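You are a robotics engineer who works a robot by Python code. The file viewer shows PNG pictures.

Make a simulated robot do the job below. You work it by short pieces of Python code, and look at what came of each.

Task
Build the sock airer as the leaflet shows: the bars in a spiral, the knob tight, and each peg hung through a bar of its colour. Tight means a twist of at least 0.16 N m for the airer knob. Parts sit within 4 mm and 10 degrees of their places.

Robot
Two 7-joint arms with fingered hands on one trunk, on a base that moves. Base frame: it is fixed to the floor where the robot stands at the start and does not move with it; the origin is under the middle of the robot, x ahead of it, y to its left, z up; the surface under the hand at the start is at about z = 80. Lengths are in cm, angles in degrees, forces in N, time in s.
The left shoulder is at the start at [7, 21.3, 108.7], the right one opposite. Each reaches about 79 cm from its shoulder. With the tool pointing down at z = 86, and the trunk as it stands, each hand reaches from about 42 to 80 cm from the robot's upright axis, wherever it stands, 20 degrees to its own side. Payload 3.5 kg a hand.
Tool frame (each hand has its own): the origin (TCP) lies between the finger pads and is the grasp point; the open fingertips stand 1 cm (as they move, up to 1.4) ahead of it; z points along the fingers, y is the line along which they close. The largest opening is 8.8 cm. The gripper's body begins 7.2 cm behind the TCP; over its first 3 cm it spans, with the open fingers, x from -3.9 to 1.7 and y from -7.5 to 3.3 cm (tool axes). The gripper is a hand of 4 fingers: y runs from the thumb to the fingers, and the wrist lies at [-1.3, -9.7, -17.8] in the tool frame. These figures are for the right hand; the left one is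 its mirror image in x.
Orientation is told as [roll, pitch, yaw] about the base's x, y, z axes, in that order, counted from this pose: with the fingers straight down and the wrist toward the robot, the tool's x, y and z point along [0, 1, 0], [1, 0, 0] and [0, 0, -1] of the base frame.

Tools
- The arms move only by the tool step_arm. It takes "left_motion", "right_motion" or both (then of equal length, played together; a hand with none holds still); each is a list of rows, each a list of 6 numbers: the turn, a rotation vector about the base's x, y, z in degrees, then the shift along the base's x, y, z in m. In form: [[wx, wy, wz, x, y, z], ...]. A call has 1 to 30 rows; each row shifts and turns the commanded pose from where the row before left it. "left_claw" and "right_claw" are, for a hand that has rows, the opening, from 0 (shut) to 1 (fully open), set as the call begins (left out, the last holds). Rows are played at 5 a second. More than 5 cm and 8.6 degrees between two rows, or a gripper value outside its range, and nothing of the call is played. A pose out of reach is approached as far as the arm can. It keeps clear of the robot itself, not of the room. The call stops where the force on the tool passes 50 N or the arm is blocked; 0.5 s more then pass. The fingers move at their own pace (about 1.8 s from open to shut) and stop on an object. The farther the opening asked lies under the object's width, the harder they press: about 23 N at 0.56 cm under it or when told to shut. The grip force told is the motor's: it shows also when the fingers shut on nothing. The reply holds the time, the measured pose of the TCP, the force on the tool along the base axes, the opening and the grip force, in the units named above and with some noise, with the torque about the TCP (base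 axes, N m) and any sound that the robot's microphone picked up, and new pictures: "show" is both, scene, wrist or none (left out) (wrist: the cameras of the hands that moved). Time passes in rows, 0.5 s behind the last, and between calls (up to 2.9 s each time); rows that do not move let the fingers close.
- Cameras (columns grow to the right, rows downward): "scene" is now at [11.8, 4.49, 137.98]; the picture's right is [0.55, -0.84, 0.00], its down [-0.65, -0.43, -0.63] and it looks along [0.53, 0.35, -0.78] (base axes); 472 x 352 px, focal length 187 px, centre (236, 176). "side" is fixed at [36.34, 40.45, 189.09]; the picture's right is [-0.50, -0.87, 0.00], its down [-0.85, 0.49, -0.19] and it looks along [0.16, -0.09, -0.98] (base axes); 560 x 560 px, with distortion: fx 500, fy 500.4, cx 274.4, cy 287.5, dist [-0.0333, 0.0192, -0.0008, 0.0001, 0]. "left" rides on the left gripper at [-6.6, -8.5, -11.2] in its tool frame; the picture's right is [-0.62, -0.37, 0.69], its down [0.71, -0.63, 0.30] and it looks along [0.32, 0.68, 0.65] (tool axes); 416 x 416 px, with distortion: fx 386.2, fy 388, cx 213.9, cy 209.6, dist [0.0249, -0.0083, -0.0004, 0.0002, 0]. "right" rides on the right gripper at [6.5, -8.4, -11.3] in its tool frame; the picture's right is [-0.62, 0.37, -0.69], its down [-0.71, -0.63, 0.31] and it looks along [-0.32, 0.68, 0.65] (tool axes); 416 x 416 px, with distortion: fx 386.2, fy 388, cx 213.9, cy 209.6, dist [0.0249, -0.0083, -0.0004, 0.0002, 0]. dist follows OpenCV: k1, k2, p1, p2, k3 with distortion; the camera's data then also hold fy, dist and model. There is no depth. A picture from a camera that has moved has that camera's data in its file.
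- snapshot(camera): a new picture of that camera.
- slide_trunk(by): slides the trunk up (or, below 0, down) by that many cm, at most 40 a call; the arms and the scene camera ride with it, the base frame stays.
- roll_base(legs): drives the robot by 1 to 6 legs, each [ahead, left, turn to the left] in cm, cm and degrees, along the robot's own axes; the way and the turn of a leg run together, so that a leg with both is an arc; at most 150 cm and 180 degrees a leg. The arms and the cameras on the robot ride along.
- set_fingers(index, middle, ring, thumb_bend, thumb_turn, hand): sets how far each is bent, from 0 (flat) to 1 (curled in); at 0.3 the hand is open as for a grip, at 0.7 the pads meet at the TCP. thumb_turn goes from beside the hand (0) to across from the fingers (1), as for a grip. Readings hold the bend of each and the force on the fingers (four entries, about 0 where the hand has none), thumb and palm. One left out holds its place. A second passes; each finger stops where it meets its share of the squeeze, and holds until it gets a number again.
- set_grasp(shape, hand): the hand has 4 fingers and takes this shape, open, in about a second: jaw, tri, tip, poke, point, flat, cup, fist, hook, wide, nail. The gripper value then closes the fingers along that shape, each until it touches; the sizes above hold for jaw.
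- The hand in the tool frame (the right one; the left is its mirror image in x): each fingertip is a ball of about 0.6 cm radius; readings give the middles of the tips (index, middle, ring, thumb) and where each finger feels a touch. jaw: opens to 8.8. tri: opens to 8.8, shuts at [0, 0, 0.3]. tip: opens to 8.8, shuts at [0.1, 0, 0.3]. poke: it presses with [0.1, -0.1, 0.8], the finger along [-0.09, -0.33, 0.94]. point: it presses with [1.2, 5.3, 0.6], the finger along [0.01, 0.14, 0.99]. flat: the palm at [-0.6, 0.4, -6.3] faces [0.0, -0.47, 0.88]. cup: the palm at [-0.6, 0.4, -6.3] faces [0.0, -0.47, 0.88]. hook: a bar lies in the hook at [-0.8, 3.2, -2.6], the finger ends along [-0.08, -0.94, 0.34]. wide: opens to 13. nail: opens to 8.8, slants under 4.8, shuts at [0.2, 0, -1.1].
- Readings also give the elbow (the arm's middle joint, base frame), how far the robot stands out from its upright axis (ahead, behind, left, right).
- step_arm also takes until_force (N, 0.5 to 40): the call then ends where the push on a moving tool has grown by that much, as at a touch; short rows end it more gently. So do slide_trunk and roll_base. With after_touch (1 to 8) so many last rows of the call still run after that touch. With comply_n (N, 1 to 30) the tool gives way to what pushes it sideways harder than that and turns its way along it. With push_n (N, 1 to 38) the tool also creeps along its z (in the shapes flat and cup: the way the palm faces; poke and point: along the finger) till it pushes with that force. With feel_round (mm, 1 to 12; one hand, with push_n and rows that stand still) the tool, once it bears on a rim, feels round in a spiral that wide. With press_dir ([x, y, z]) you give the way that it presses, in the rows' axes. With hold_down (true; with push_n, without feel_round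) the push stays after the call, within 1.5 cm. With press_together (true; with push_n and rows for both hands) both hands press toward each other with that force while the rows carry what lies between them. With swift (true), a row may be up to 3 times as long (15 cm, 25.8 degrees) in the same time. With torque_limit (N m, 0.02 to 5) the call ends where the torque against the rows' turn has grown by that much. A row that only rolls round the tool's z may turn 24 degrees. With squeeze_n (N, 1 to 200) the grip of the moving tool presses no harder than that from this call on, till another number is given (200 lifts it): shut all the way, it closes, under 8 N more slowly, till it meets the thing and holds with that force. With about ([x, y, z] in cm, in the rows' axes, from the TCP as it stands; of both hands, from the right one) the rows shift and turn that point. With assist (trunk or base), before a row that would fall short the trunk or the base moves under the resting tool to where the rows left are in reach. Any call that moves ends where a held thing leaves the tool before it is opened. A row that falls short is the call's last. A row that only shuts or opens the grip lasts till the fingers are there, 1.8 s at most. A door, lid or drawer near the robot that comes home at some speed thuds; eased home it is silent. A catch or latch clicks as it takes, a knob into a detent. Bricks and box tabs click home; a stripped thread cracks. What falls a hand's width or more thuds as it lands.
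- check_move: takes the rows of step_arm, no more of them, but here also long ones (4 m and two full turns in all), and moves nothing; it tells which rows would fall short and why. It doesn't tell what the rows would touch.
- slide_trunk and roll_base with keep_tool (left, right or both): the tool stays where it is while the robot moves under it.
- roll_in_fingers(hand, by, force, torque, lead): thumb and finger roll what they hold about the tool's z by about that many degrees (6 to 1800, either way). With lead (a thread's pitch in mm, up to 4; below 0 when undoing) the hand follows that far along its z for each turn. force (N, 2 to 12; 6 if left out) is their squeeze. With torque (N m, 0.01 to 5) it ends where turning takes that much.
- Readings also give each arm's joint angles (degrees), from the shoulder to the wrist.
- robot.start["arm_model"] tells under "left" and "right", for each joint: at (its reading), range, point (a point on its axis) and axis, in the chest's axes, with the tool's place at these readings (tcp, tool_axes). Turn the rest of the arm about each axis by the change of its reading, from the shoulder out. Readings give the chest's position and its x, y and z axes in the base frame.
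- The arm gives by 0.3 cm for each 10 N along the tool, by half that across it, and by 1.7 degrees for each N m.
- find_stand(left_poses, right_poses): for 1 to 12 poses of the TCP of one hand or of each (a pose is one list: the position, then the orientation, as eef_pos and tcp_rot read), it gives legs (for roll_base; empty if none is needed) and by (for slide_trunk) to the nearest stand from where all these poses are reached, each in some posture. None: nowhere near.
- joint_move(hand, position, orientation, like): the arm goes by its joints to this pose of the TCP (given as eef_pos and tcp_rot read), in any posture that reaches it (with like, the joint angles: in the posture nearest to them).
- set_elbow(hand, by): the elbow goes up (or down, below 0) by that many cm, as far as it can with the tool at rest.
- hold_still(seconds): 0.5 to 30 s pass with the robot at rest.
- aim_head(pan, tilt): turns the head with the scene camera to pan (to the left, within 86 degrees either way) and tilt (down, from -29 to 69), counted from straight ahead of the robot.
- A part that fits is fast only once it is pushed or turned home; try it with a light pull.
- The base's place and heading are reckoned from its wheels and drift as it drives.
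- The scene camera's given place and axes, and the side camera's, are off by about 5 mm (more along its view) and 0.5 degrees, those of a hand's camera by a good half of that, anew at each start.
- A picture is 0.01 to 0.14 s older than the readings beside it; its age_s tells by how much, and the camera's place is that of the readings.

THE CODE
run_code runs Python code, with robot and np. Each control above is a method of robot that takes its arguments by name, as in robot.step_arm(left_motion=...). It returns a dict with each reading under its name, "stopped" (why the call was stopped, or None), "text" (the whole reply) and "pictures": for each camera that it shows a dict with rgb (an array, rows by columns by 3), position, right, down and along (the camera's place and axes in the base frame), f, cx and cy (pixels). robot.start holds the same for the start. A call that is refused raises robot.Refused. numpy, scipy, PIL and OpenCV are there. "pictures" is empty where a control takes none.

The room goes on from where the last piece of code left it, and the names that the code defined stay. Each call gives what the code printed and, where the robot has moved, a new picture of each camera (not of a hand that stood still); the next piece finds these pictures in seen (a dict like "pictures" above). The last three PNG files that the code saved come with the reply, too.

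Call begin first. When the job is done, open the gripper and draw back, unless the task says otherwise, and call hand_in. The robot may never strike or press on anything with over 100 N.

Request:
begin()

```text
The code runs in /workdir/runs/start0.
clock: 0.0
left_eef_pos: [30.48, 47.16, 113.05]
left_tcp_rot: [-0.2, 0.1, -0.1]
left_force: [0.7, -0.1, 0.1]
left_ft_torque: [0.04, 0.01, 0.02]
left_finger_gap: 8.76
left_gripper_force: 0.0
left_shape: jaw
left_bend: [0.3, 0.3, 0.3, 0.3, 0.97]
left_finger forces: [0.0, 0.0, 0.0, 0.0, 0.1, 0.0]
left_fingertips: [[-0.57, 4.88, 0.28], [0.93, 4.99, 0.37], [2.27, 5.0, -0.05], [0.01, -4.96, 0.12]]
left_joint angles: [169.7, 1.0, -84.2, 107.5, -68.6, -38.3, -23.7]
left_elbow: [12.46, 24.67, 137.82]
right_eef_pos: [43.46, 1.84, 108.69]
right_tcp_rot: [-0.1, 0.2, 0.0]
right_force: [0.1, 0.0, -0.3]
right_ft_torque: [-0.01, -0.03, -0.01]
right_finger_gap: 8.74
right_gripper_force: 0.1
right_shape: jaw
right_bend: [0.3, 0.3, 0.3, 0.3, 0.97]
right_finger forces: [0.0, 0.1, 0.1, 0.0, 0.0, 0.0]
right_fingertips: [[0.53, 4.85, 0.17], [-0.83, 5.01, 0.28], [-2.31, 4.95, 0.0], [0.01, -4.96, 0.09]]
right_joint angles: [158.0, 3.0, 64.3, 105.4, 58.9, -23.7, 12.0]
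right_elbow: [19.38, -20.11, 135.54]
trunk travel left (down, up): [-65.0, 19.0]
robot x, y, heading: [0.23, -0.2, -0.2]
stands out: [50.0, 26.5, 53.2, 27.7]
chest position: [0.23, 0.2, 108.65]
chest axes: [[1.0, 0.0, -0.0018], [0.0, 1.0, -0.0013], [0.0018, 0.0013, 1.0]]
head pan, tilt: [33.3, 50.9]
at 0 s; pictures: scene, right, left, side
```

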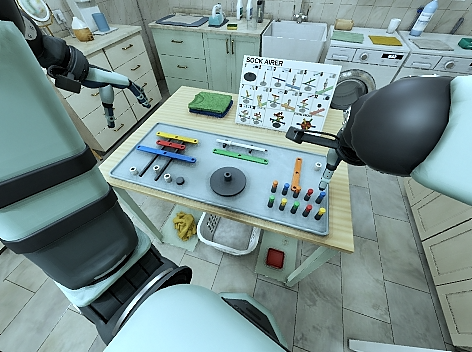

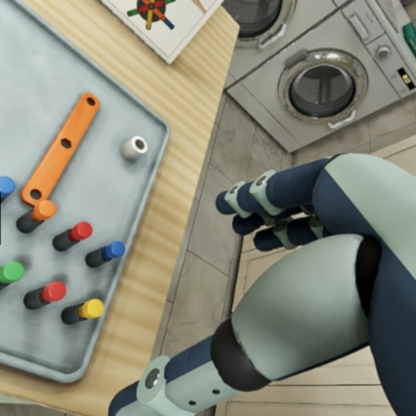

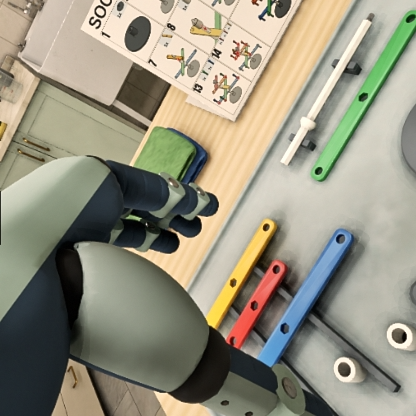

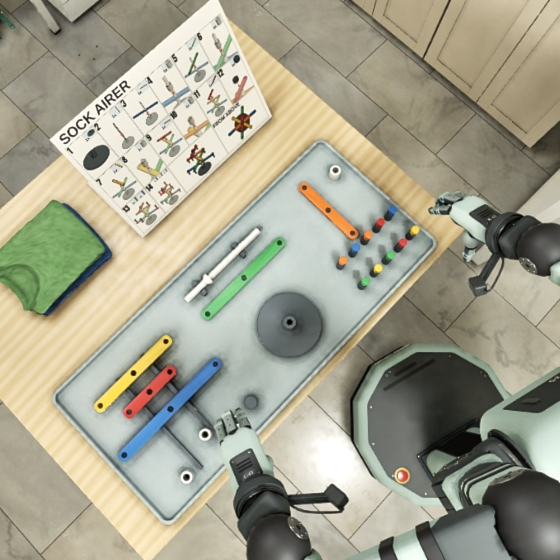

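```python
import numpy as np, cv2, os
from PIL import Image
print(os.getcwd())
print(robot.start.keys())
P=robot.start['pictures']
for k,v in P.items():
    print(k,{a:(b if a!='rgb' else b.shape) for a,b in v.items()})
def save(img,name,crop=None,scale=1):
    if crop is not None:
        x0,y0,x1,y1=crop; img=img[y0:y1,x0:x1]
    if scale!=1: img=cv2.resize(img,None,fx=scale,fy=scale,interpolation=cv2.INTER_CUBIC)
    Image.fromarray(img).save(name)
save(P['side']['rgb'],'a.png',(40,0,290,250),4)
save(P['side']['rgb'],'b.png',(40,120,450,530),2.5)
save(P['scene']['rgb'],'c.png',(90,40,360,250),4)
print(robot.start['arm_model'])
```

```text
/workdir/runs/start0
dict_keys(['stopped', 'text', 'clock', 'left_eef_pos', 'left_tcp_rot', 'left_force', 'left_ft_torque', 'left_finger_gap', 'left_gripper_force', 'left_shape', 'left_bend', 'left_finger forces', 'left_fingertips', 'left_joint angles', 'left_elbow', 'right_eef_pos', 'right_tcp_rot', 'right_force', 'right_ft_torque', 'right_finger_gap', 'right_gripper_force', 'right_shape', 'right_bend', 'right_finger forces', 'right_fingertips', 'right_joint angles', 'right_elbow', 'trunk travel left (down, up)', 'robot x, y, heading', 'stands out', 'chest position', 'chest axes', 'head pan, tilt', 'pictures', 'arm_model'])
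scene {'position': array([ 11.8 ,   4.49, 137.98]), 'right': array([ 5.494e-01, -8.356e-01,  1.000e-04]), 'down': array([-0.6496, -0.4272, -0.6289]), 'along': array([ 0.5255,  0.3454, -0.7775]), 'f': 186.8, 'cx': 236.0, 'cy': 176.0, 'age_s': 0.087, 'rgb': (352, 472, 3)}
right {'position': array([ 35.23,   8.33, 119.86]), 'right': array([ 0.3692, -0.6187,  0.6935]), 'down': array([-0.6308, -0.7149, -0.3019]), 'along': array([ 0.6825, -0.326 , -0.6541]), 'f': 386.2, 'cx': 213.9, 'cy': 209.6, 'fy': 388.0, 'dist': array([ 0.0249, -0.0083, -0.0004,  0.0002,  0.    ]), 'model': 'radial', 'age_s': 0.077, 'rgb': (416, 416, 3)}
left {'position': array([ 22.05,  40.67, 124.31]), 'right': array([-0.369 , -0.6212, -0.6914]), 'down': array([-0.6296,  0.7142, -0.3058]), 'along': array([ 0.6838,  0.3224, -0.6546]), 'f': 386.2, 'cx': 213.9, 'cy': 209.6, 'fy': 388.0, 'dist': array([ 0.0249, -0.0083, -0.0004,  0.0002,  0.    ]), 'model': 'radial', 'age_s': 0.074, 'rgb': (416, 416, 3)}
side {'position': array([ 36.34,  40.45, 189.09]), 'right': array([-0.4965, -0.868 ,  0.    ]), 'down': array([-0.8526,  0.4878, -0.1873]), 'along': array([ 0.1626, -0.093 , -0.9823]), 'f': 500.0, 'cx': 274.4, 'cy': 287.5, 'fy': 500.4, 'dist': array([-0.0333,  0.0192, -0.0008,  0.0001,  0.    ]), 'model': 'radial', 'age_s': 0.098, 'rgb': (560, 560, 3)}
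{'left': {'at': [169.71, 1.01, -84.19, 107.47, -68.62, -38.35, -23.74], 'range': [[-66.0, 170.0], [-23.0, 147.0], [-147.0, 147.0], [2.0, 144.0], [-84.0, 84.0], [-115.0, 115.0], [-172.0, 172.0]], 'point': [[6.8, 14.4, 0.05], [6.8, 21.15, 0.06], [8.37, 21.29, 8.77], [12.3, 24.5, 29.0], [13.73, 46.33, 24.42], [20.43, 48.14, 22.39], [23.75, 48.15, 18.0]], 'axis': [[0.0, -1.0, -0.0013], [-0.9842, -0.0002, 0.1768], [-0.1768, -0.0163, -0.9841], [-0.9795, 0.1009, 0.1743], [0.1976, 0.3142, 0.9286], [0.3207, -0.9158, 0.2416], [-0.6039, -0.0012, 0.7971]], 'slides': [False, False, False, False, False, False, False], 'tcp': [30.17, 46.91, 4.63], 'tool_axes': [[0.0001, 1.0, 0.0016], [1.0, -0.0001, 0.0026], [0.0026, 0.0016, -1.0]]}, 'right': {'at': [157.97, 2.96, 64.26, 105.44, 58.92, -23.71, 11.98], 'range': [[-66.0, 170.0], [-23.0, 147.0], [-147.0, 147.0], [2.0, 144.0], [-84.0, 84.0], [-115.0, 115.0], [-172.0, 172.0]], 'point': [[6.8, -14.68, 0.01], [6.8, -21.43, 0.0], [10.1, -21.9, 8.2], [19.02, -20.39, 26.99], [27.16, -0.32, 21.51], [33.43, 0.29, 17.95], [36.75, 0.3, 13.56]], 'axis': [[0.0, -1.0, -0.0013], [0.9277, 0.0005, -0.3734], [0.3729, -0.0529, 0.9263], [-0.8272, 0.4333, 0.3578], [-0.4714, -0.1885, -0.8616], [0.1651, -0.9785, 0.1237], [0.6037, 0.0011, -0.7972]], 'slides': [False, False, False, False, False, False, False], 'tcp': [43.16, 1.58, 0.19], 'tool_axes': [[0.0004, 1.0, 0.0017], [1.0, -0.0004, 0.0023], [0.0023, 0.0017, -1.0]]}}
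at 0 s; pictures: a.png, b.png, c.png
```

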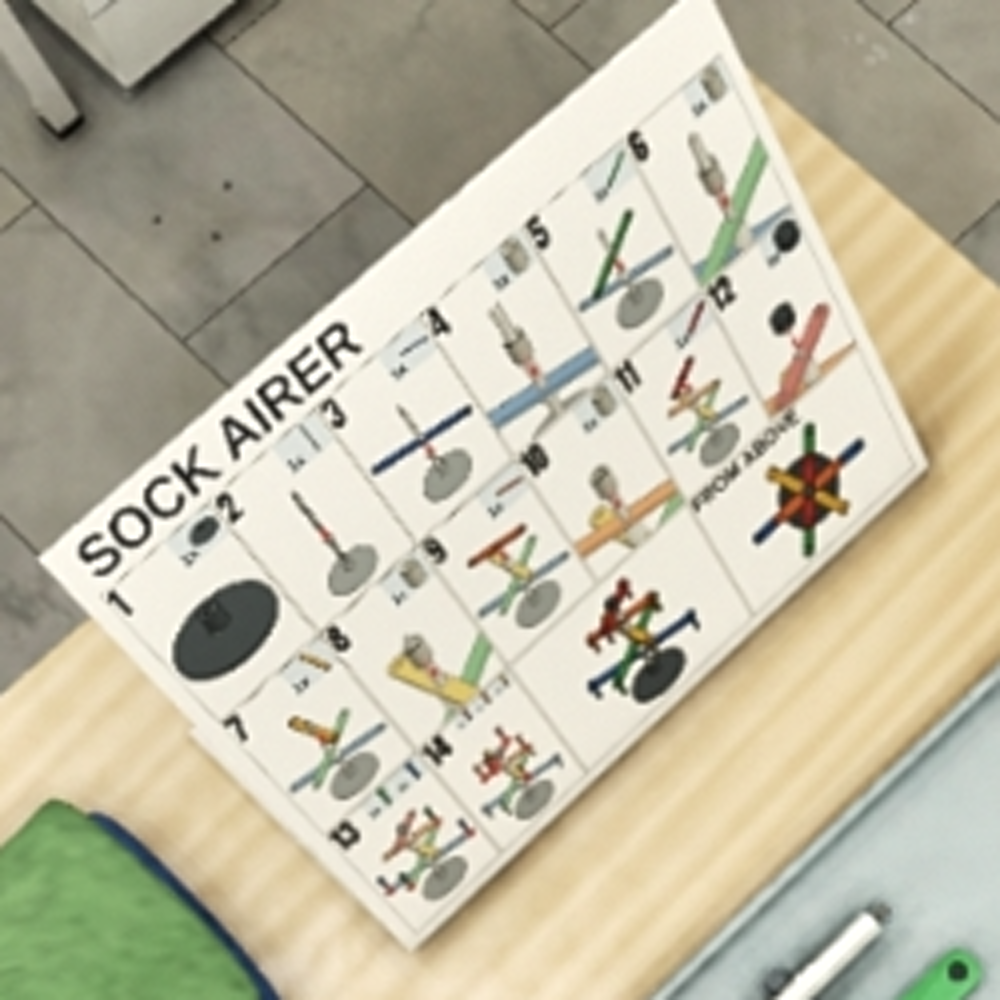

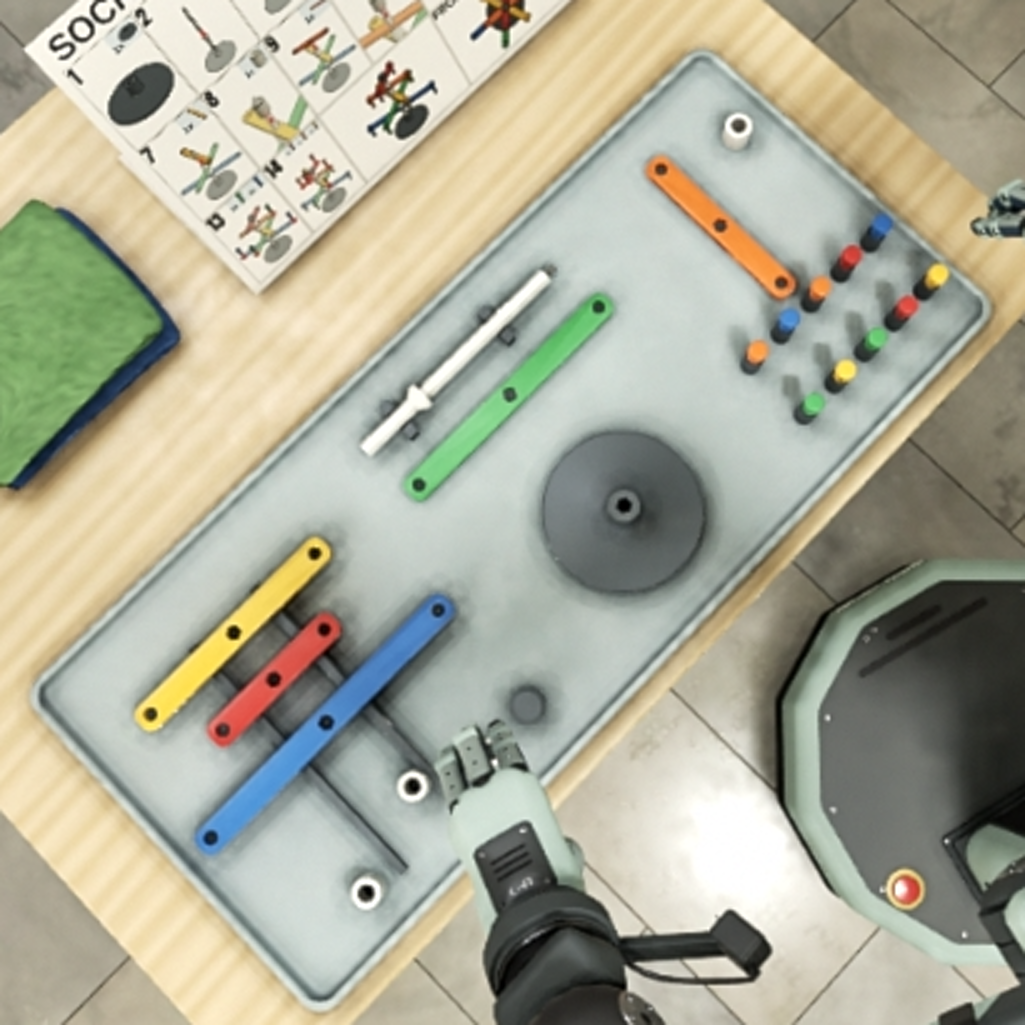

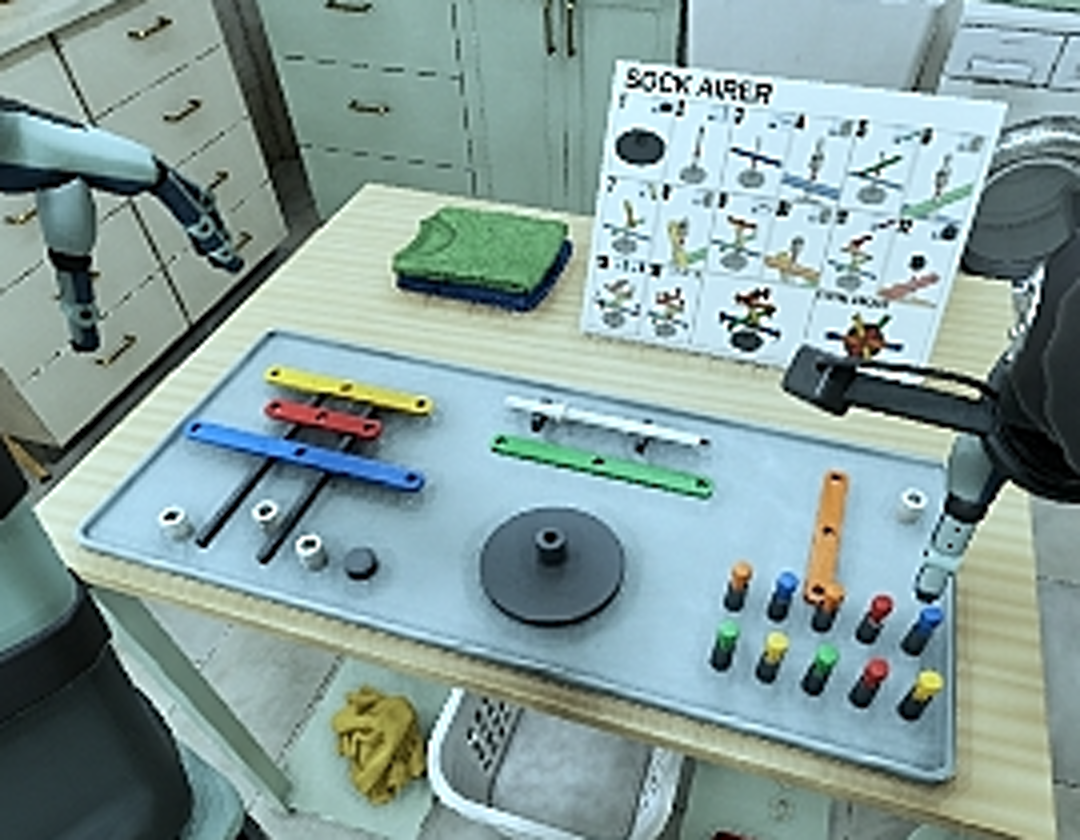

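```python
from scipy.spatial.transform import Rotation as Rot
np.set_printoptions(precision=2,suppress=True,linewidth=160)
R0=np.array([[0,1,0],[1,0,0],[0,0,-1.]]).T
def rpy2R(r): return Rot.from_euler('xyz',r,degrees=True).as_matrix()@R0
def R2rpy(R): return Rot.from_matrix(R@R0.T).as_euler('xyz',degrees=True)
def Kd(c):
    K=np.array([[c['f'],0,c['cx']],[0,c.get('fy',c['f']),c['cy']],[0,0,1.]])
    d=np.array(c.get('dist',np.zeros(5)),float)
    return K,d
def camR(c):
    M=np.array([c['right'],c['down'],c['along']]).T
    u,s,vt=np.linalg.svd(M); return u@vt
def ray(c,uv):
    K,d=Kd(c)
    p=cv2.undistortPoints(np.array([[uv]],float),K,d)[0,0]
    v=camR(c)@np.array([p[0],p[1],1.]); return np.array(c['position'],float),v/np.linalg.norm(v)
def onz(c,uv,z):
    o,v=ray(c,uv); return o+v*(z-o[2])/v[2]
def proj(c,X):
    K,d=Kd(c); X=np.atleast_2d(np.array(X,float))
    Y=(X-np.array(c['position']))@camR(c)
    p,_=cv2.projectPoints(Y,np.zeros(3),np.zeros(3),K,d); p=p[:,0]
    return p if len(p)>1 else p[0]
def tri(obs):
    A=np.zeros((3,3));b=np.zeros(3);rs=[]
    for c,uv in obs:
        o,v=ray(c,uv); M=np.eye(3)-np.outer(v,v);A+=M;b+=M@o;rs.append((M,o))
    X=np.linalg.solve(A,b)
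    return X,np.array([np.linalg.norm(M@(X-o)) for M,o in rs])
S0=P['side'];C0=P['scene']
def sb(x,y): return (40+(x+.5)/2.5-.5,120+(y+.5)/2.5-.5)
def sc(x,y): return (90+(x+.5)/4-.5,40+(y+.5)/4-.5)
pts={'base':((623,506),(550,538)),'blueL':((210,838),(195,429)),'blueC':((326,722),(301,451)),'blueR':((439,610),(412,480)),
'redL':((223,730),(274,408)),'redC':((273,680),(322,418)),'redR':((324,629),(372,427)),
'yelL':((150,714),(275,373)),'yelC':((233,633),(346,387)),'yelR':((315,553),(422,404)),
'grL':((419,485),(500,443)),'grC':((510,394),(598,461)),'grR':((599,306),(702,486)),
'orF':((660,169),(835,478)),'orC':((720,225),(828,530)),'orN':((781,283),(819,594)),
'sp1':((366,892),(172,516)),'sp2':((412,786),(265,510)),'sp4':((738,124),(913,497)),'knob':((527,705),(360,560)),
'rodL':((368,449),(507,402)),'rodR':((552,270),(708,442)),'pegG1':((815,403),(728,630)),'pegY2':((938,274),(930,682)),'pegO1':((757,350),(741,571)),'pegB2':((882,222),(932,615))}
for k,(a,b) in pts.items():
    print(k,*tri([(S0,sb(*a)),(C0,sc(*b))]))
def sa(x,y): return (40+(x+.5)/4-.5,(y+.5)/4-.5)
for a,b in [((40,553),(617,61)),((415,948),(582,332)),((928,468),(925,385)),((705,-8),(1006,101))]:
    print(*tri([(S0,sa(*a)),(C0,sc(*b))]))
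for a in [(33,695),(700,50),(993,315),(318,1012)]: print(onz(S0,sb(*a),81))
```

```text
base [45.96 31.34 85.36] [0.45 0.45]
blueL [39.37 74.49 82.14] [0.42 0.42]
blueC [42.94 61.62 82.71] [0.51 0.51]
blueR [46.34 49.04 82.53] [0.47 0.47]
redL [46.48 69.58 82.38] [0.33 0.33]
redC [48.17 63.98 82.32] [0.48 0.48]
redR [49.87 58.15 82.56] [0.61 0.61]
yelL [50.74 74.26 82.43] [0.43 0.43]
yelC [53.2  65.06 82.78] [0.43 0.43]
yelR [55.77 55.9  82.71] [0.47 0.47]
grL [56.63 45.55 81.46] [0.35 0.35]
grC [59.61 34.76 82.11] [0.36 0.36]
grR [62.69 23.97 81.83] [0.35 0.35]
orF [70.93 12.84 82.24] [0.3 0.3]
orC [63.67 10.83 82.39] [0.38 0.38]
orN [56.47  8.7  81.8 ] [0.41 0.41]
sp1 [29.43 65.06 82.97] [0.51 0.51]
sp2 [34.88 57.79 83.24] [0.49 0.49]
sp4 [70.41  5.2  84.39] [0.25 0.25]
knob [35.88 46.43 82.19] [0.53 0.53]
rodL [61.24 47.85 82.92] [0.29 0.29]
rodR [67.33 26.03 83.25] [0.48 0.48]
pegG1 [45.26 13.12 86.55] [0.38 0.38]
pegY2 [49.51 -1.96 86.68] [0.36 0.36]
pegO1 [51.61 14.92 86.16] [0.33 0.33]
pegB2 [55.83 -0.27 86.59] [0.31 0.31]
[ 93.65  54.07 106.77] [0.03 0.03]
[79.31 49.8  80.77] [0.34 0.34]
[89.77 10.1  82.7 ] [0.81 0.81]
[103.74  14.45 107.47] [0.26 0.26]
[56.91 82.97 81.  ]
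[79.48  3.57 81.  ]
[44.4  -6.17 81.  ]
[22.5  73.56 81.  ]
at 0 s; pictures: none, as the robot has not moved
```

```python
last=robot.start
def upd(r):
    global last
    last=r; return r
def brief(r,h=None):
    for s in ([h] if h else ['left','right']):
        print(s,'pos',r[s+'_eef_pos'],'rot',r[s+'_tcp_rot'],'F',r[s+'_force'],'T',r[s+'_ft_torque'],'gap',r[s+'_finger_gap'],'gf',r[s+'_gripper_force'],'q',r[s+'_joint angles'])
    if r['stopped']: print('STOPPED',r['stopped'])
r=upd(robot.slide_trunk(by=12)); brief(r)
r=upd(robot.roll_base(legs=[[0,0,15.7],[0,18,0]])); print(r['text'])
r=upd(robot.aim_head(pan=0,tilt=50))
```

```text
left pos [30.58, 47.3, 124.99] rot [-0.2, 0.1, -0.1] F [-0.1, 1.5, 0.4] T [0.01, 0.03, 0.04] gap 8.76 gf 0.1 q [169.6, 1.2, -84.3, 107.3, -68.8, -38.3, -23.7]
right pos [43.58, 1.82, 120.54] rot [-0.2, 0.3, 0.0] F [1.1, 0.2, -0.9] T [0.03, -0.01, -0.03] gap 8.74 gf 0.0 q [158.0, 2.9, 64.0, 105.4, 58.7, -23.8, 11.9]
clock: 5.2
left_eef_pos: [11.78, 71.39, 124.89]
left_tcp_rot: [-0.2, 0.1, 15.6]
left_force: [-0.7, 0.5, -0.1]
left_ft_torque: [-0.02, 0.0, 0.02]
left_finger_gap: 8.76
left_gripper_force: 0.1
left_shape: jaw
left_bend: [0.3, 0.3, 0.3, 0.3, 0.97]
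left_finger forces: [0.1, 0.1, 0.0, 0.1, 0.0, 0.0]
left_fingertips: [[-0.57, 4.88, 0.28], [0.93, 4.99, 0.37], [2.27, 5.0, -0.05], [0.01, -4.96, 0.12]]
left_joint angles: [169.6, 0.9, -84.3, 107.5, -68.8, -38.4, -23.6]
left_elbow: [0.49, 44.94, 149.55]
right_eef_pos: [36.52, 31.14, 120.62]
right_tcp_rot: [-0.3, 0.2, 15.6]
right_force: [0.0, 0.1, 0.5]
right_ft_torque: [-0.02, 0.01, -0.02]
right_finger_gap: 8.74
right_gripper_force: 0.0
right_shape: jaw
right_bend: [0.3, 0.3, 0.3, 0.3, 0.97]
right_finger forces: [0.1, 0.0, 0.0, 0.1, 0.1, 0.0]
right_fingertips: [[0.53, 4.85, 0.17], [-0.83, 5.01, 0.28], [-2.31, 4.95, 0.0], [0.01, -4.96, 0.09]]
right_joint angles: [158.1, 3.0, 64.1, 105.4, 58.8, -23.9, 11.9]
right_elbow: [19.23, 3.14, 147.61]
trunk travel left (down, up): [-77.0, 7.0]
robot x, y, heading: [-5.08, 17.2, 15.8]
stands out: [50.0, 26.5, 53.3, 27.6]
chest position: [-4.78, 17.93, 120.61]
chest axes: [[0.963, 0.2694, -0.0018], [-0.2694, 0.963, -0.0022], [0.0011, 0.0027, 1.0]]
head pan, tilt: [33.3, 50.9]
at 7 s; pictures: scene, right, left, side
```

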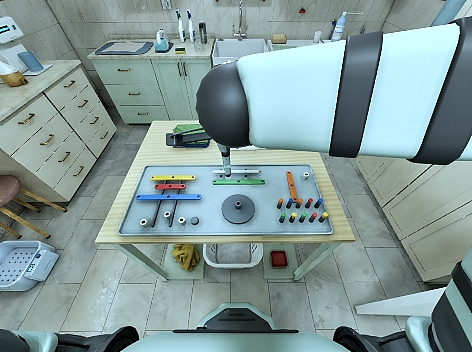

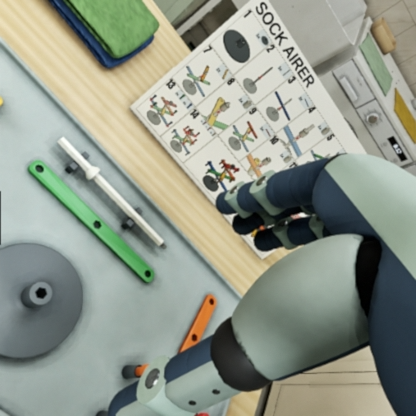

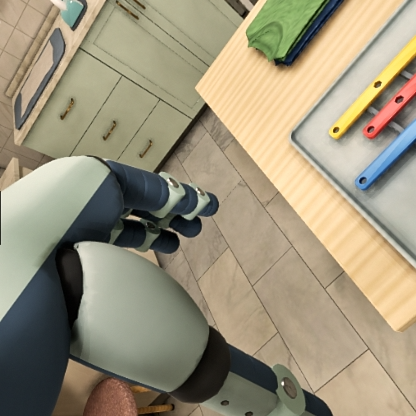

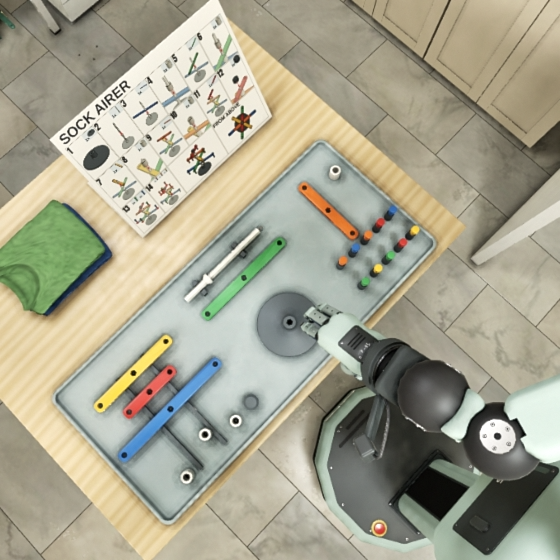

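```python
TH=15.7
def Rz(a): return Rot.from_euler('z',a,degrees=True).as_matrix()
def Rax(ax,a): 
    ax=np.array(ax,float); return Rot.from_rotvec(ax/np.linalg.norm(ax)*np.radians(a)).as_matrix()
EX=Rz(TH)[:,0];EY=Rz(TH)[:,1];EZ=np.array([0,0,1.])
def pose(h,r=None):
    r=r or last
    return np.array(r[h+'_eef_pos'],float),rpy2R(r[h+'_tcp_rot'])
def mkrows(p0,Ra,p1,Rb,step=4.0,astep=7.5,nmin=1):
    rv=Rot.from_matrix(Rb@Ra.T).as_rotvec(degrees=True); d=np.array(p1,float)-p0
    n=max(nmin,int(np.ceil(np.linalg.norm(d)/step-1e-9)),int(np.ceil(np.linalg.norm(rv)/astep-1e-9)))
    return [list(rv/n)+list(d/n/100)]*n
def steps(h,rows,claw=None,**kw):
    out=None
    for i in range(0,len(rows),30):
        a={h+'_motion':[[float(x) for x in q] for q in rows[i:i+30]]}
        if claw is not None: a[h+'_claw']=float(claw)
        out=upd(robot.step_arm(**a,**kw))
        if out['stopped']: break
    return out
def move(h,p=None,R=None,claw=None,step=4.0,astep=7.5,nmin=1,tail=0,**kw):
    p0,Ra=pose(h)
    p=p0 if p is None else np.array(p,float); R=Ra if R is None else np.array(R,float)
    if R.shape==(3,): R=rpy2R(R)
    rows=mkrows(p0,Ra,p,R,step,astep,nmin)+[[0]*6]*tail
    r=steps(h,rows,claw,**kw)
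    p1,R1=pose(h); e=np.linalg.norm(p1-p); ea=np.degrees(Rot.from_matrix(R1@R.T).magnitude())
    if r['stopped'] or e>0.35 or ea>1.5: print('move',h,'err',p1-p,round(ea,1),'stopped',r['stopped'])
    return r
def chk(h,p,R):
    p0,Ra=pose(h); R=np.array(R,float)
    if R.shape==(3,): R=rpy2R(R)
    return robot.check_move(**{h+'_motion':[[float(x) for x in q] for q in mkrows(p0,Ra,p,R,8,15)]})
CAMP={'right':np.array([6.5,-8.4,-11.3]),'left':np.array([-6.6,-8.5,-11.2])}
CAMR={}
for h in CAMP:
    p,R=pose(h,robot.start); c=robot.start['pictures'][h]
    CAMR[h]=R.T@camR(c); print(h,R.T@(c['position']-p),CAMR[h].T)
def lookpose(h,campos,target,uv=(208,208),upref=None):
    # tool pose with camera at campos, target at pixel uv, nearest to orientation upref
    K,_=Kd(robot.start['pictures'][h]); v=CAMR[h]@np.linalg.solve(K,[uv[0],uv[1],1]); v/=np.linalg.norm(v)
    Rr=rpy2R([0,0,TH]) if upref is None else upref
    a=Rr@v; b=np.array(target,float)-campos; b/=np.linalg.norm(b)
    ax=np.cross(a,b); ang=np.degrees(np.arctan2(np.linalg.norm(ax),a@b))
    R=Rax(ax,ang)@Rr
    return np.array(campos)-R@CAMP[h],R
Lc=np.array([91.5,32,94.5]); 
Lu=np.array([93.65,54.07,106.77])-np.array([79.31,49.8,80.77]);Lu/=np.linalg.norm(Lu); Ln=np.cross(-EY,Lu);print(Lu,Ln)
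p,R=lookpose('right',Lc+Ln*42,Lc,(150,130));print(p,R2rpy(R))
print(chk('right',p,R))
```

```text
right [  6.47  -8.27 -11.15] [[-0.62  0.37 -0.69]
 [-0.71 -0.63  0.31]
 [-0.32  0.68  0.65]]
left [ -6.54  -8.44 -11.22] [[-0.62 -0.37  0.69]
 [ 0.71 -0.63  0.3 ]
 [ 0.33  0.68  0.65]]
[0.48 0.14 0.87] [-0.83 -0.23  0.5 ]
[ 68.68  19.88 106.18] [  1.72 -13.2   19.19]
{'stopped': None, 'text': 'every row is in reach\nright fingertips at the last pose, as now bent (base frame): [[73.0, 21.9, 107.2], [73.6, 20.6, 107.0], [74.0, 19.2, 107.3], [64.1, 18.2, 105.0]]', 'every row is in reach': '', 'right fingertips at the last pose, as now bent (base frame)': [[73.0, 21.9, 107.2], [73.6, 20.6, 107.0], [74.0, 19.2, 107.3], [64.1, 18.2, 105.0]], 'pictures': {}}
at 7 s; pictures: scene, side
```

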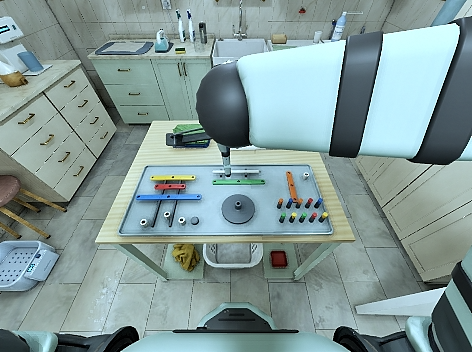

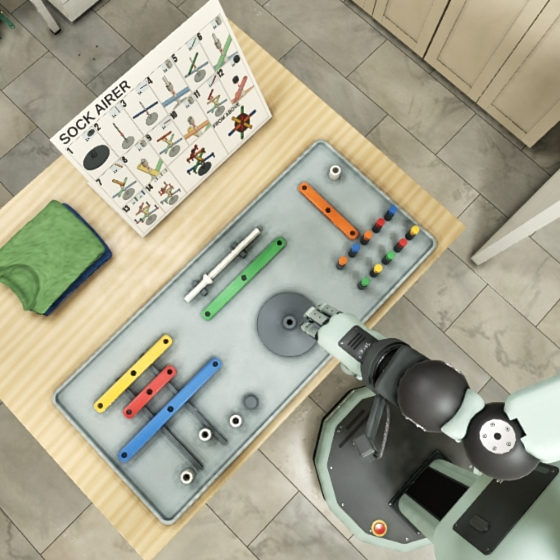

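```python
r=move('right',p,R); brief(r,'right')
def snap(cam):
    r=robot.snapshot(camera=cam); return r['pictures'][cam]
def rectify(c,O,U,V,w,h,ppc):
    # plane picture: centre O, U to the right, V up; w,h in cm
    xs=(np.arange(int(w*ppc))+.5)/ppc-w/2; ys=h/2-(np.arange(int(h*ppc))+.5)/ppc
    X=np.array(O)[None,None]+xs[None,:,None]*np.array(U)[None,None]+ys[:,None,None]*np.array(V)[None,None]
    Y=(X-np.array(c['position']))@camR(c); K,d=Kd(c)
    x=Y[...,0]/Y[...,2];y=Y[...,1]/Y[...,2];r2=x*x+y*y
    k=1+d[0]*r2+d[1]*r2*r2+d[4]*r2**3
    xd=x*k+2*d[2]*x*y+d[3]*(r2+2*x*x); yd=y*k+d[2]*(r2+2*y*y)+2*d[3]*x*y
    u=K[0,0]*xd+K[0,2];v=K[1,1]*yd+K[1,2]
    bad=(Y[...,2]<=0)|(r2>3); u[bad]=-10
    return cv2.remap(c['rgb'],u.astype(np.float32),v.astype(np.float32),cv2.INTER_CUBIC)
c=snap('right'); L1=c
save(rectify(c,Lc,-EY,Lu,46,36,26),'a.png')
```

```text
right pos [68.84, 19.87, 106.11] rot [1.7, -12.9, 19.4] F [0.6, -0.2, -0.2] T [0.01, 0.01, -0.02] gap 8.74 gf 0.0 q [120.9, 17.5, 34.3, 70.4, 22.9, -1.1, -28.9]
at 10 s; pictures: scene, right, side, a.png
```

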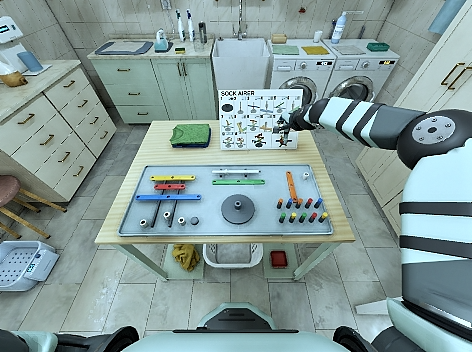

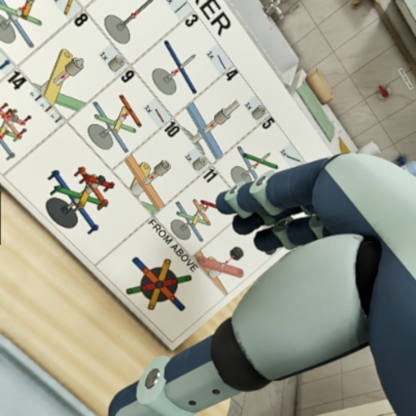

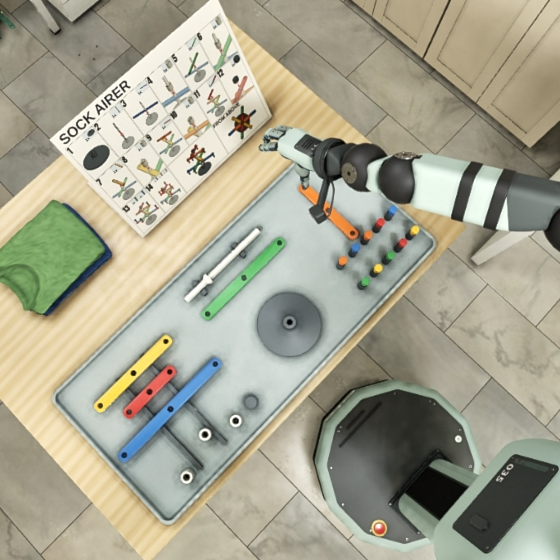

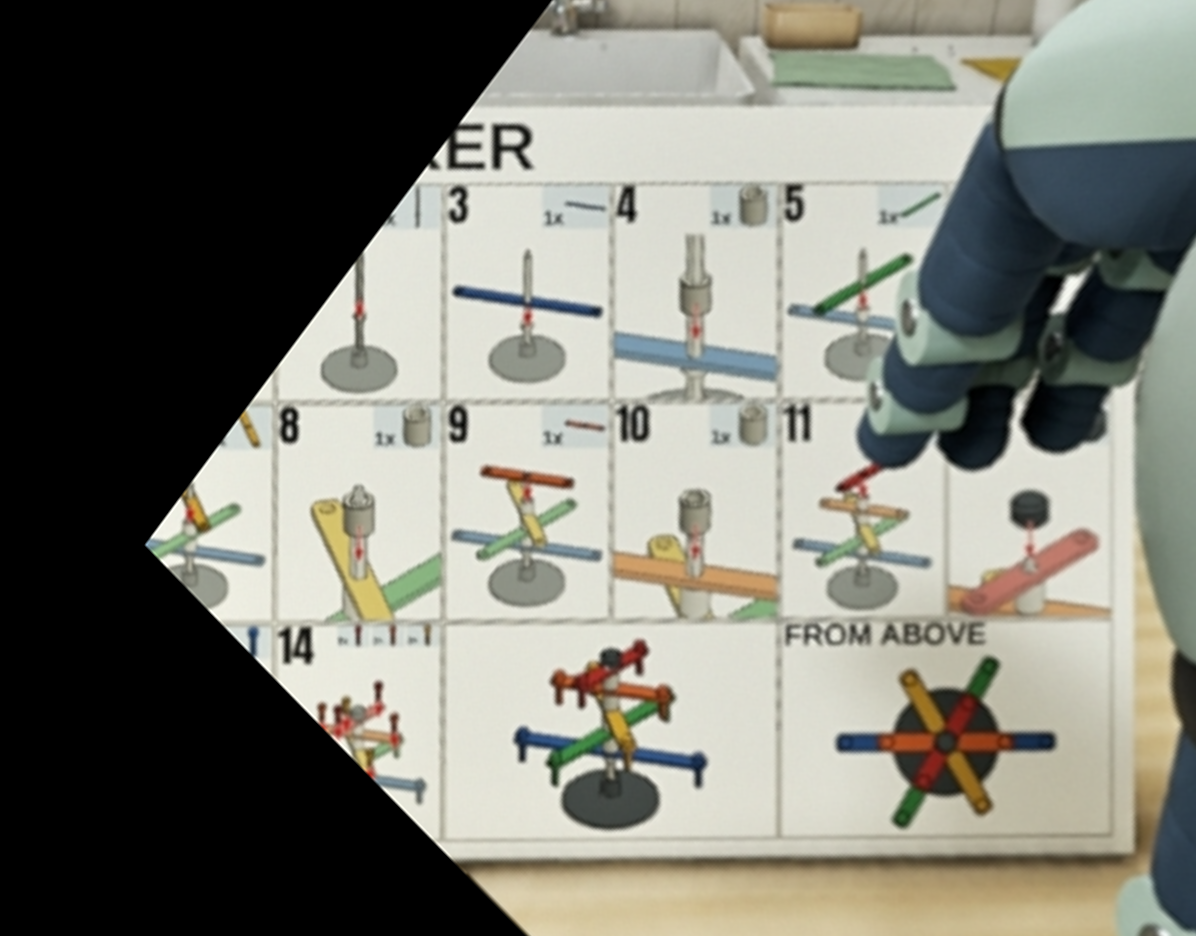

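```python
def LP(u,v): return Lc-EY*u+Lu*v
t=LP(-12,3.5)
p,R=lookpose('right',t+Ln*33,t,(150,140));print(p,R2rpy(R),chk('right',p,R)['text'])
move('right',p,R); c=snap('right'); save(rectify(c,LP(-10,0),-EY,Lu,26,32,36),'a.png')
t=LP(-10,-9)
p,R=lookpose('right',t+Ln*27,t,(150,140));print(p,R2rpy(R),chk('right',p,R)['text'])
move('right',p,R); c=snap('right'); save(rectify(c,LP(-7,-8),-EY,Lu,28,16,45),'b.png')
```

```text
[ 74.78  34.36 104.86] [  2.12 -14.15  20.06] right hand would fall short: row 2 (row 2: the arm is stretched; short by 3.8 cm and 0.0 degrees; no clear posture reaches the last pose from here; it does with the base 10.0 cm ahead and 0.0 to the left; with assist the robot looks for a place from which the rows are in reach)
right fingertips at the last pose, as now bent (base frame): [[79.0, 36.4, 106.0], [79.6, 35.1, 105.9], [80.0, 33.8, 106.1], [70.1, 32.7, 103.6]]
move right err [-1.39 -3.23  0.23] 0.6 stopped None
[74.35 32.06 91.04] [  2.12 -14.15  20.06] right hand would fall short: row 1, 2 (row 1: the arm is stretched; short by 5.6 cm and 0.0 degrees; no clear posture reaches the last pose from here; it does with the base 10.0 cm ahead and 0.0 to the left; with assist the robot looks for a place from which the rows are in reach)
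right fingertips at the last pose, as now bent (base frame): [[78.5, 33.9, 92.2], [79.1, 32.6, 92.1], [79.6, 31.3, 92.3], [69.7, 30.1, 89.9]]
move right err [-0.96 -0.95 12.66] 0.6 stopped None
at 12 s; pictures: scene, right, side, a.png, b.png
```

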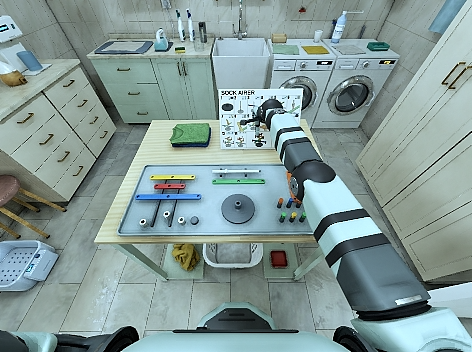

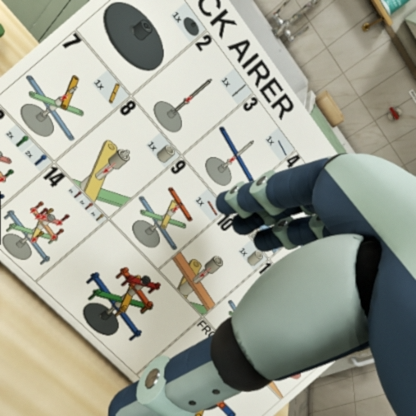

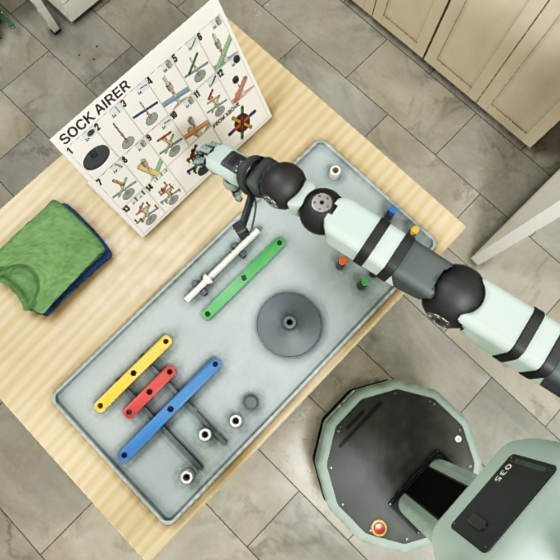

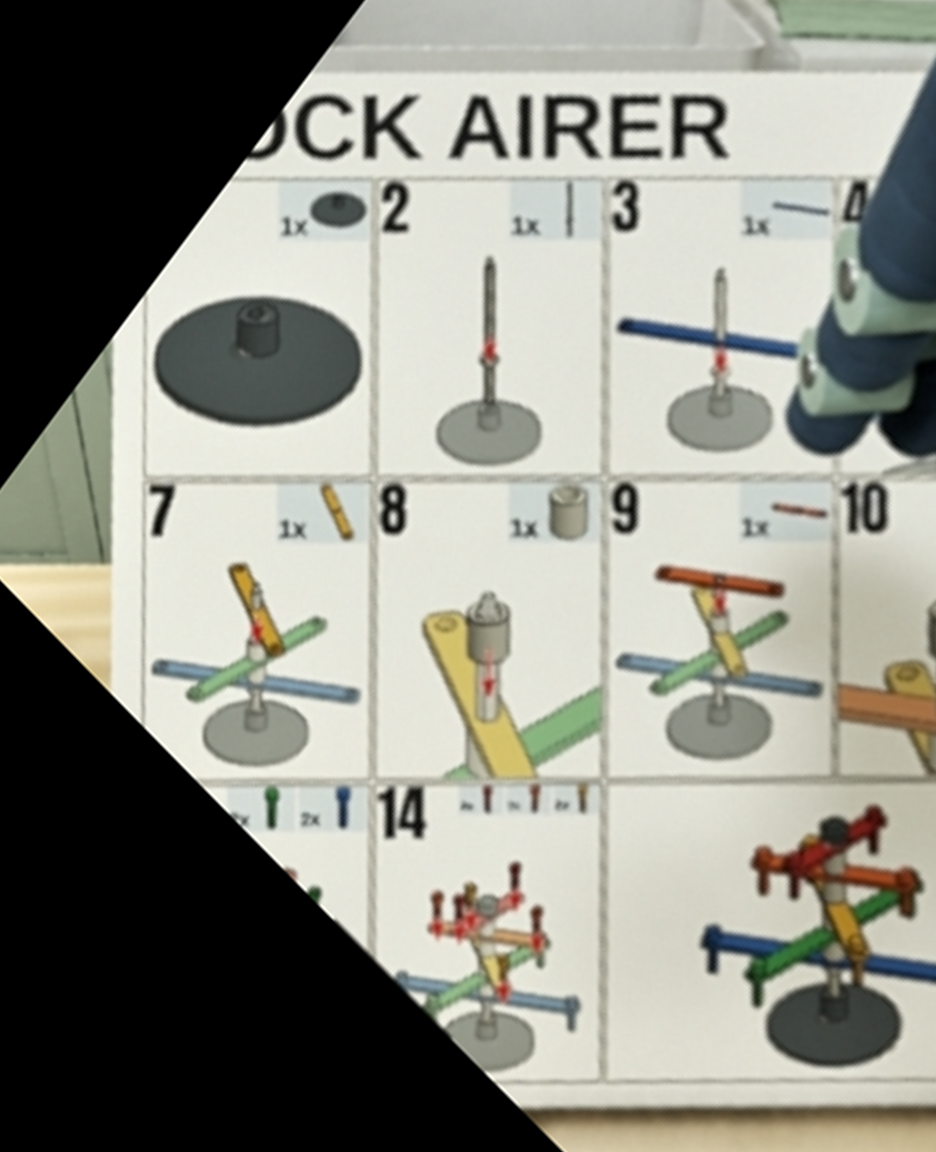

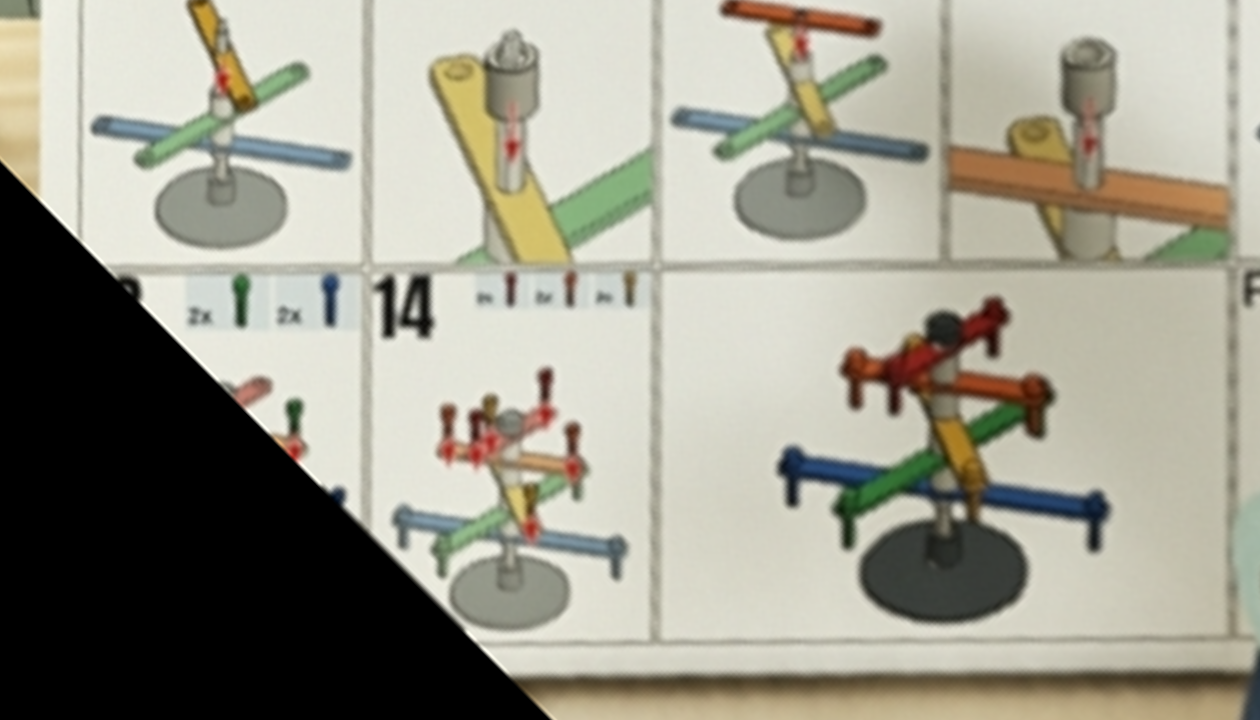

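```python
AM=robot.start['arm_model']
def fk(h,q,r=None,full=False):
    r=r or last; m=AM[h]; R=np.eye(3);t=np.zeros(3); pts=[];axs=[]
    for i in range(7):
        a=np.array(m['axis'][i]);a=a/np.linalg.norm(a);pt=np.array(m['point'][i])
        pts.append(R@pt+t);axs.append(R@a)
        Ri=Rot.from_rotvec(a*np.radians(q[i]-m['at'][i])).as_matrix()
        t=R@(pt-Ri@pt)+t; R=R@Ri
    C=np.array(r['chest axes']).T; c0=np.array(r['chest position'])
    p=C@(R@np.array(m['tcp'])+t)+c0; Rt=C@R@np.array(m['tool_axes']).T
    if full: return p,Rt,np.array(pts)@C.T+c0,np.array(axs)@C.T
    return p,Rt
for h in ['left','right']:
    p,R=fk(h,last[h+'_joint angles']); print(p,R2rpy(R),last[h+'_eef_pos'],last[h+'_tcp_rot'])
_move=move
def move(h,p=None,R=None,claw=None,check=True,**kw):
    p0,Ra=pose(h)
    pp=p0 if p is None else np.array(p,float); RR=Ra if R is None else np.array(R,float)
    if RR.shape==(3,): RR=rpy2R(RR)
    if check and (np.linalg.norm(pp-p0)>3 or Rot.from_matrix(RR@Ra.T).magnitude()>0.1):
        t=chk(h,pp,RR)['text']
        if 'every row is in reach' not in t: raise RuntimeError(t)
    return _move(h,pp,RR,claw,**kw)
VIEWS={}
def look(h,name,target,dist,elev,azim=None,uv=(150,140),go=True):
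    # camera looks at target from dist, down by elev, heading azim (base)
    if azim is None: azim=TH+(-10 if h=='right' else 10)
    d=np.array([np.cos(np.radians(elev))*np.cos(np.radians(azim)),np.cos(np.radians(elev))*np.sin(np.radians(azim)),-np.sin(np.radians(elev))])
    if h=='left': uv=(416-uv[0],uv[1])
    p,R=lookpose(h,np.array(target)-d*dist,target,uv)
    print(name,p,R2rpy(R))
    if go:
        move(h,p,R,tail=1); VIEWS[name]=snap(h); return VIEWS[name]
    print(chk(h,p,R)['text'])
for el in (40,60,80): look('right','t',[63,37,82.5],30,el,go=False)
for el in (40,60,80): look('right','t',[46,31.3,85],22,el,go=False)
```

```text
[ 11.72  71.27 125.15] [ 0.04  0.05 15.6 ] [11.77, 71.3, 124.95] [-0.1, 0.1, 15.6]
[ 73.38  31.08 103.79] [  2.   -14.17  19.44] [73.39, 31.11, 103.7] [1.9, -14.2, 19.5]
t [50.62 30.3  91.25] [-1.86 -3.57 14.25]
every row is in reach
right fingertips at the last pose, as now bent (base frame): [[55.1, 31.8, 91.4], [55.5, 30.4, 91.4], [55.8, 29.1, 91.7], [45.6, 28.8, 91.0]]
t [54.4  30.67 95.18] [ 1.   16.23 14.84]
every row is in reach
right fingertips at the last pose, as now bent (base frame): [[58.6, 32.1, 93.7], [59.0, 30.8, 93.6], [59.4, 29.4, 93.8], [49.5, 29.1, 96.6]]
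t [59.3  31.15 97.56] [ 4.77 35.95 16.87]
right hand would fall short: row 1, 2, 3, 4 (row 1: the arm is stretched; short by 0.8 cm and 3.0 degrees; no clear posture reaches the last pose from here; it does with the base 10.0 cm ahead and 0.0 to the left; it does with the tool turned by [22.0, -15.0, -14.0] degrees about the base axes; with assist the robot looks for a place from which the rows are in reach)
right fingertips at the last pose, as now bent (base frame): [[62.7, 32.5, 94.6], [63.0, 31.2, 94.4], [63.5, 29.9, 94.5], [55.2, 29.7, 100.5]]
t [39.71 25.21 88.6 ] [-1.86 -3.57 14.25]
every row is in reach
right fingertips at the last pose, as now bent (base frame): [[44.1, 26.7, 88.8], [44.6, 25.3, 88.7], [44.9, 24.0, 89.1], [34.7, 23.7, 88.3]]
t [41.38 25.36 90.75] [ 1.   16.23 14.84]
every row is in reach
right fingertips at the last pose, as now bent (base frame): [[45.6, 26.8, 89.3], [46.0, 25.5, 89.1], [46.4, 24.1, 89.4], [36.5, 23.8, 92.2]]
t [43.68 25.58 92.18] [ 4.77 35.95 16.87]
every row is in reach
right fingertips at the last pose, as now bent (base frame): [[47.0, 26.9, 89.3], [47.4, 25.6, 89.1], [47.9, 24.3, 89.2], [39.6, 24.1, 95.2]]
at 12 s; pictures: scene, side
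```

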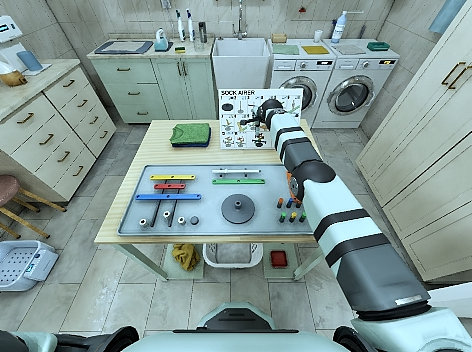

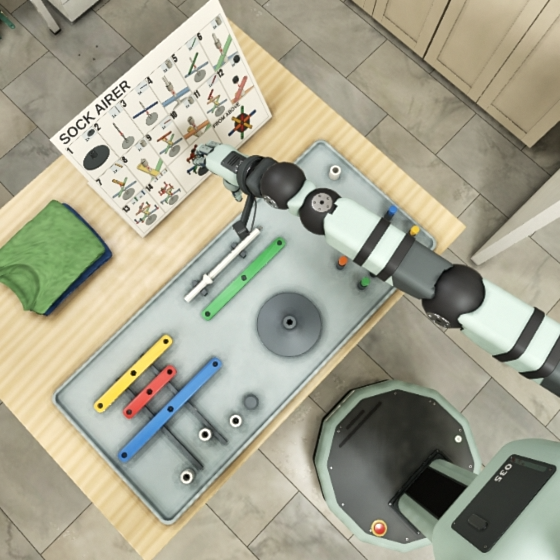

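```python
c=look('right','rod60',[64,37,82.5],30,60); save(c['rgb'],'a.png',None,2.5)
c=look('right','rod40',[64,37,82.5],30,40); save(c['rgb'],'b.png',None,2.5)
c=look('right','hub80',[46,31.3,85],22,80); save(c['rgb'],'c.png',None,2.5)
```

```text
rod60 [55.4  30.67 95.18] [ 1.   16.23 14.84]
move right err [-0.32 -0.18  0.08] 0.5 stopped None
rod40 [51.62 30.3  91.25] [-1.86 -3.57 14.25]
hub80 [43.68 25.58 92.18] [ 4.77 35.95 16.87]
at 17 s; pictures: scene, right, side, a.png, b.png, c.png
```

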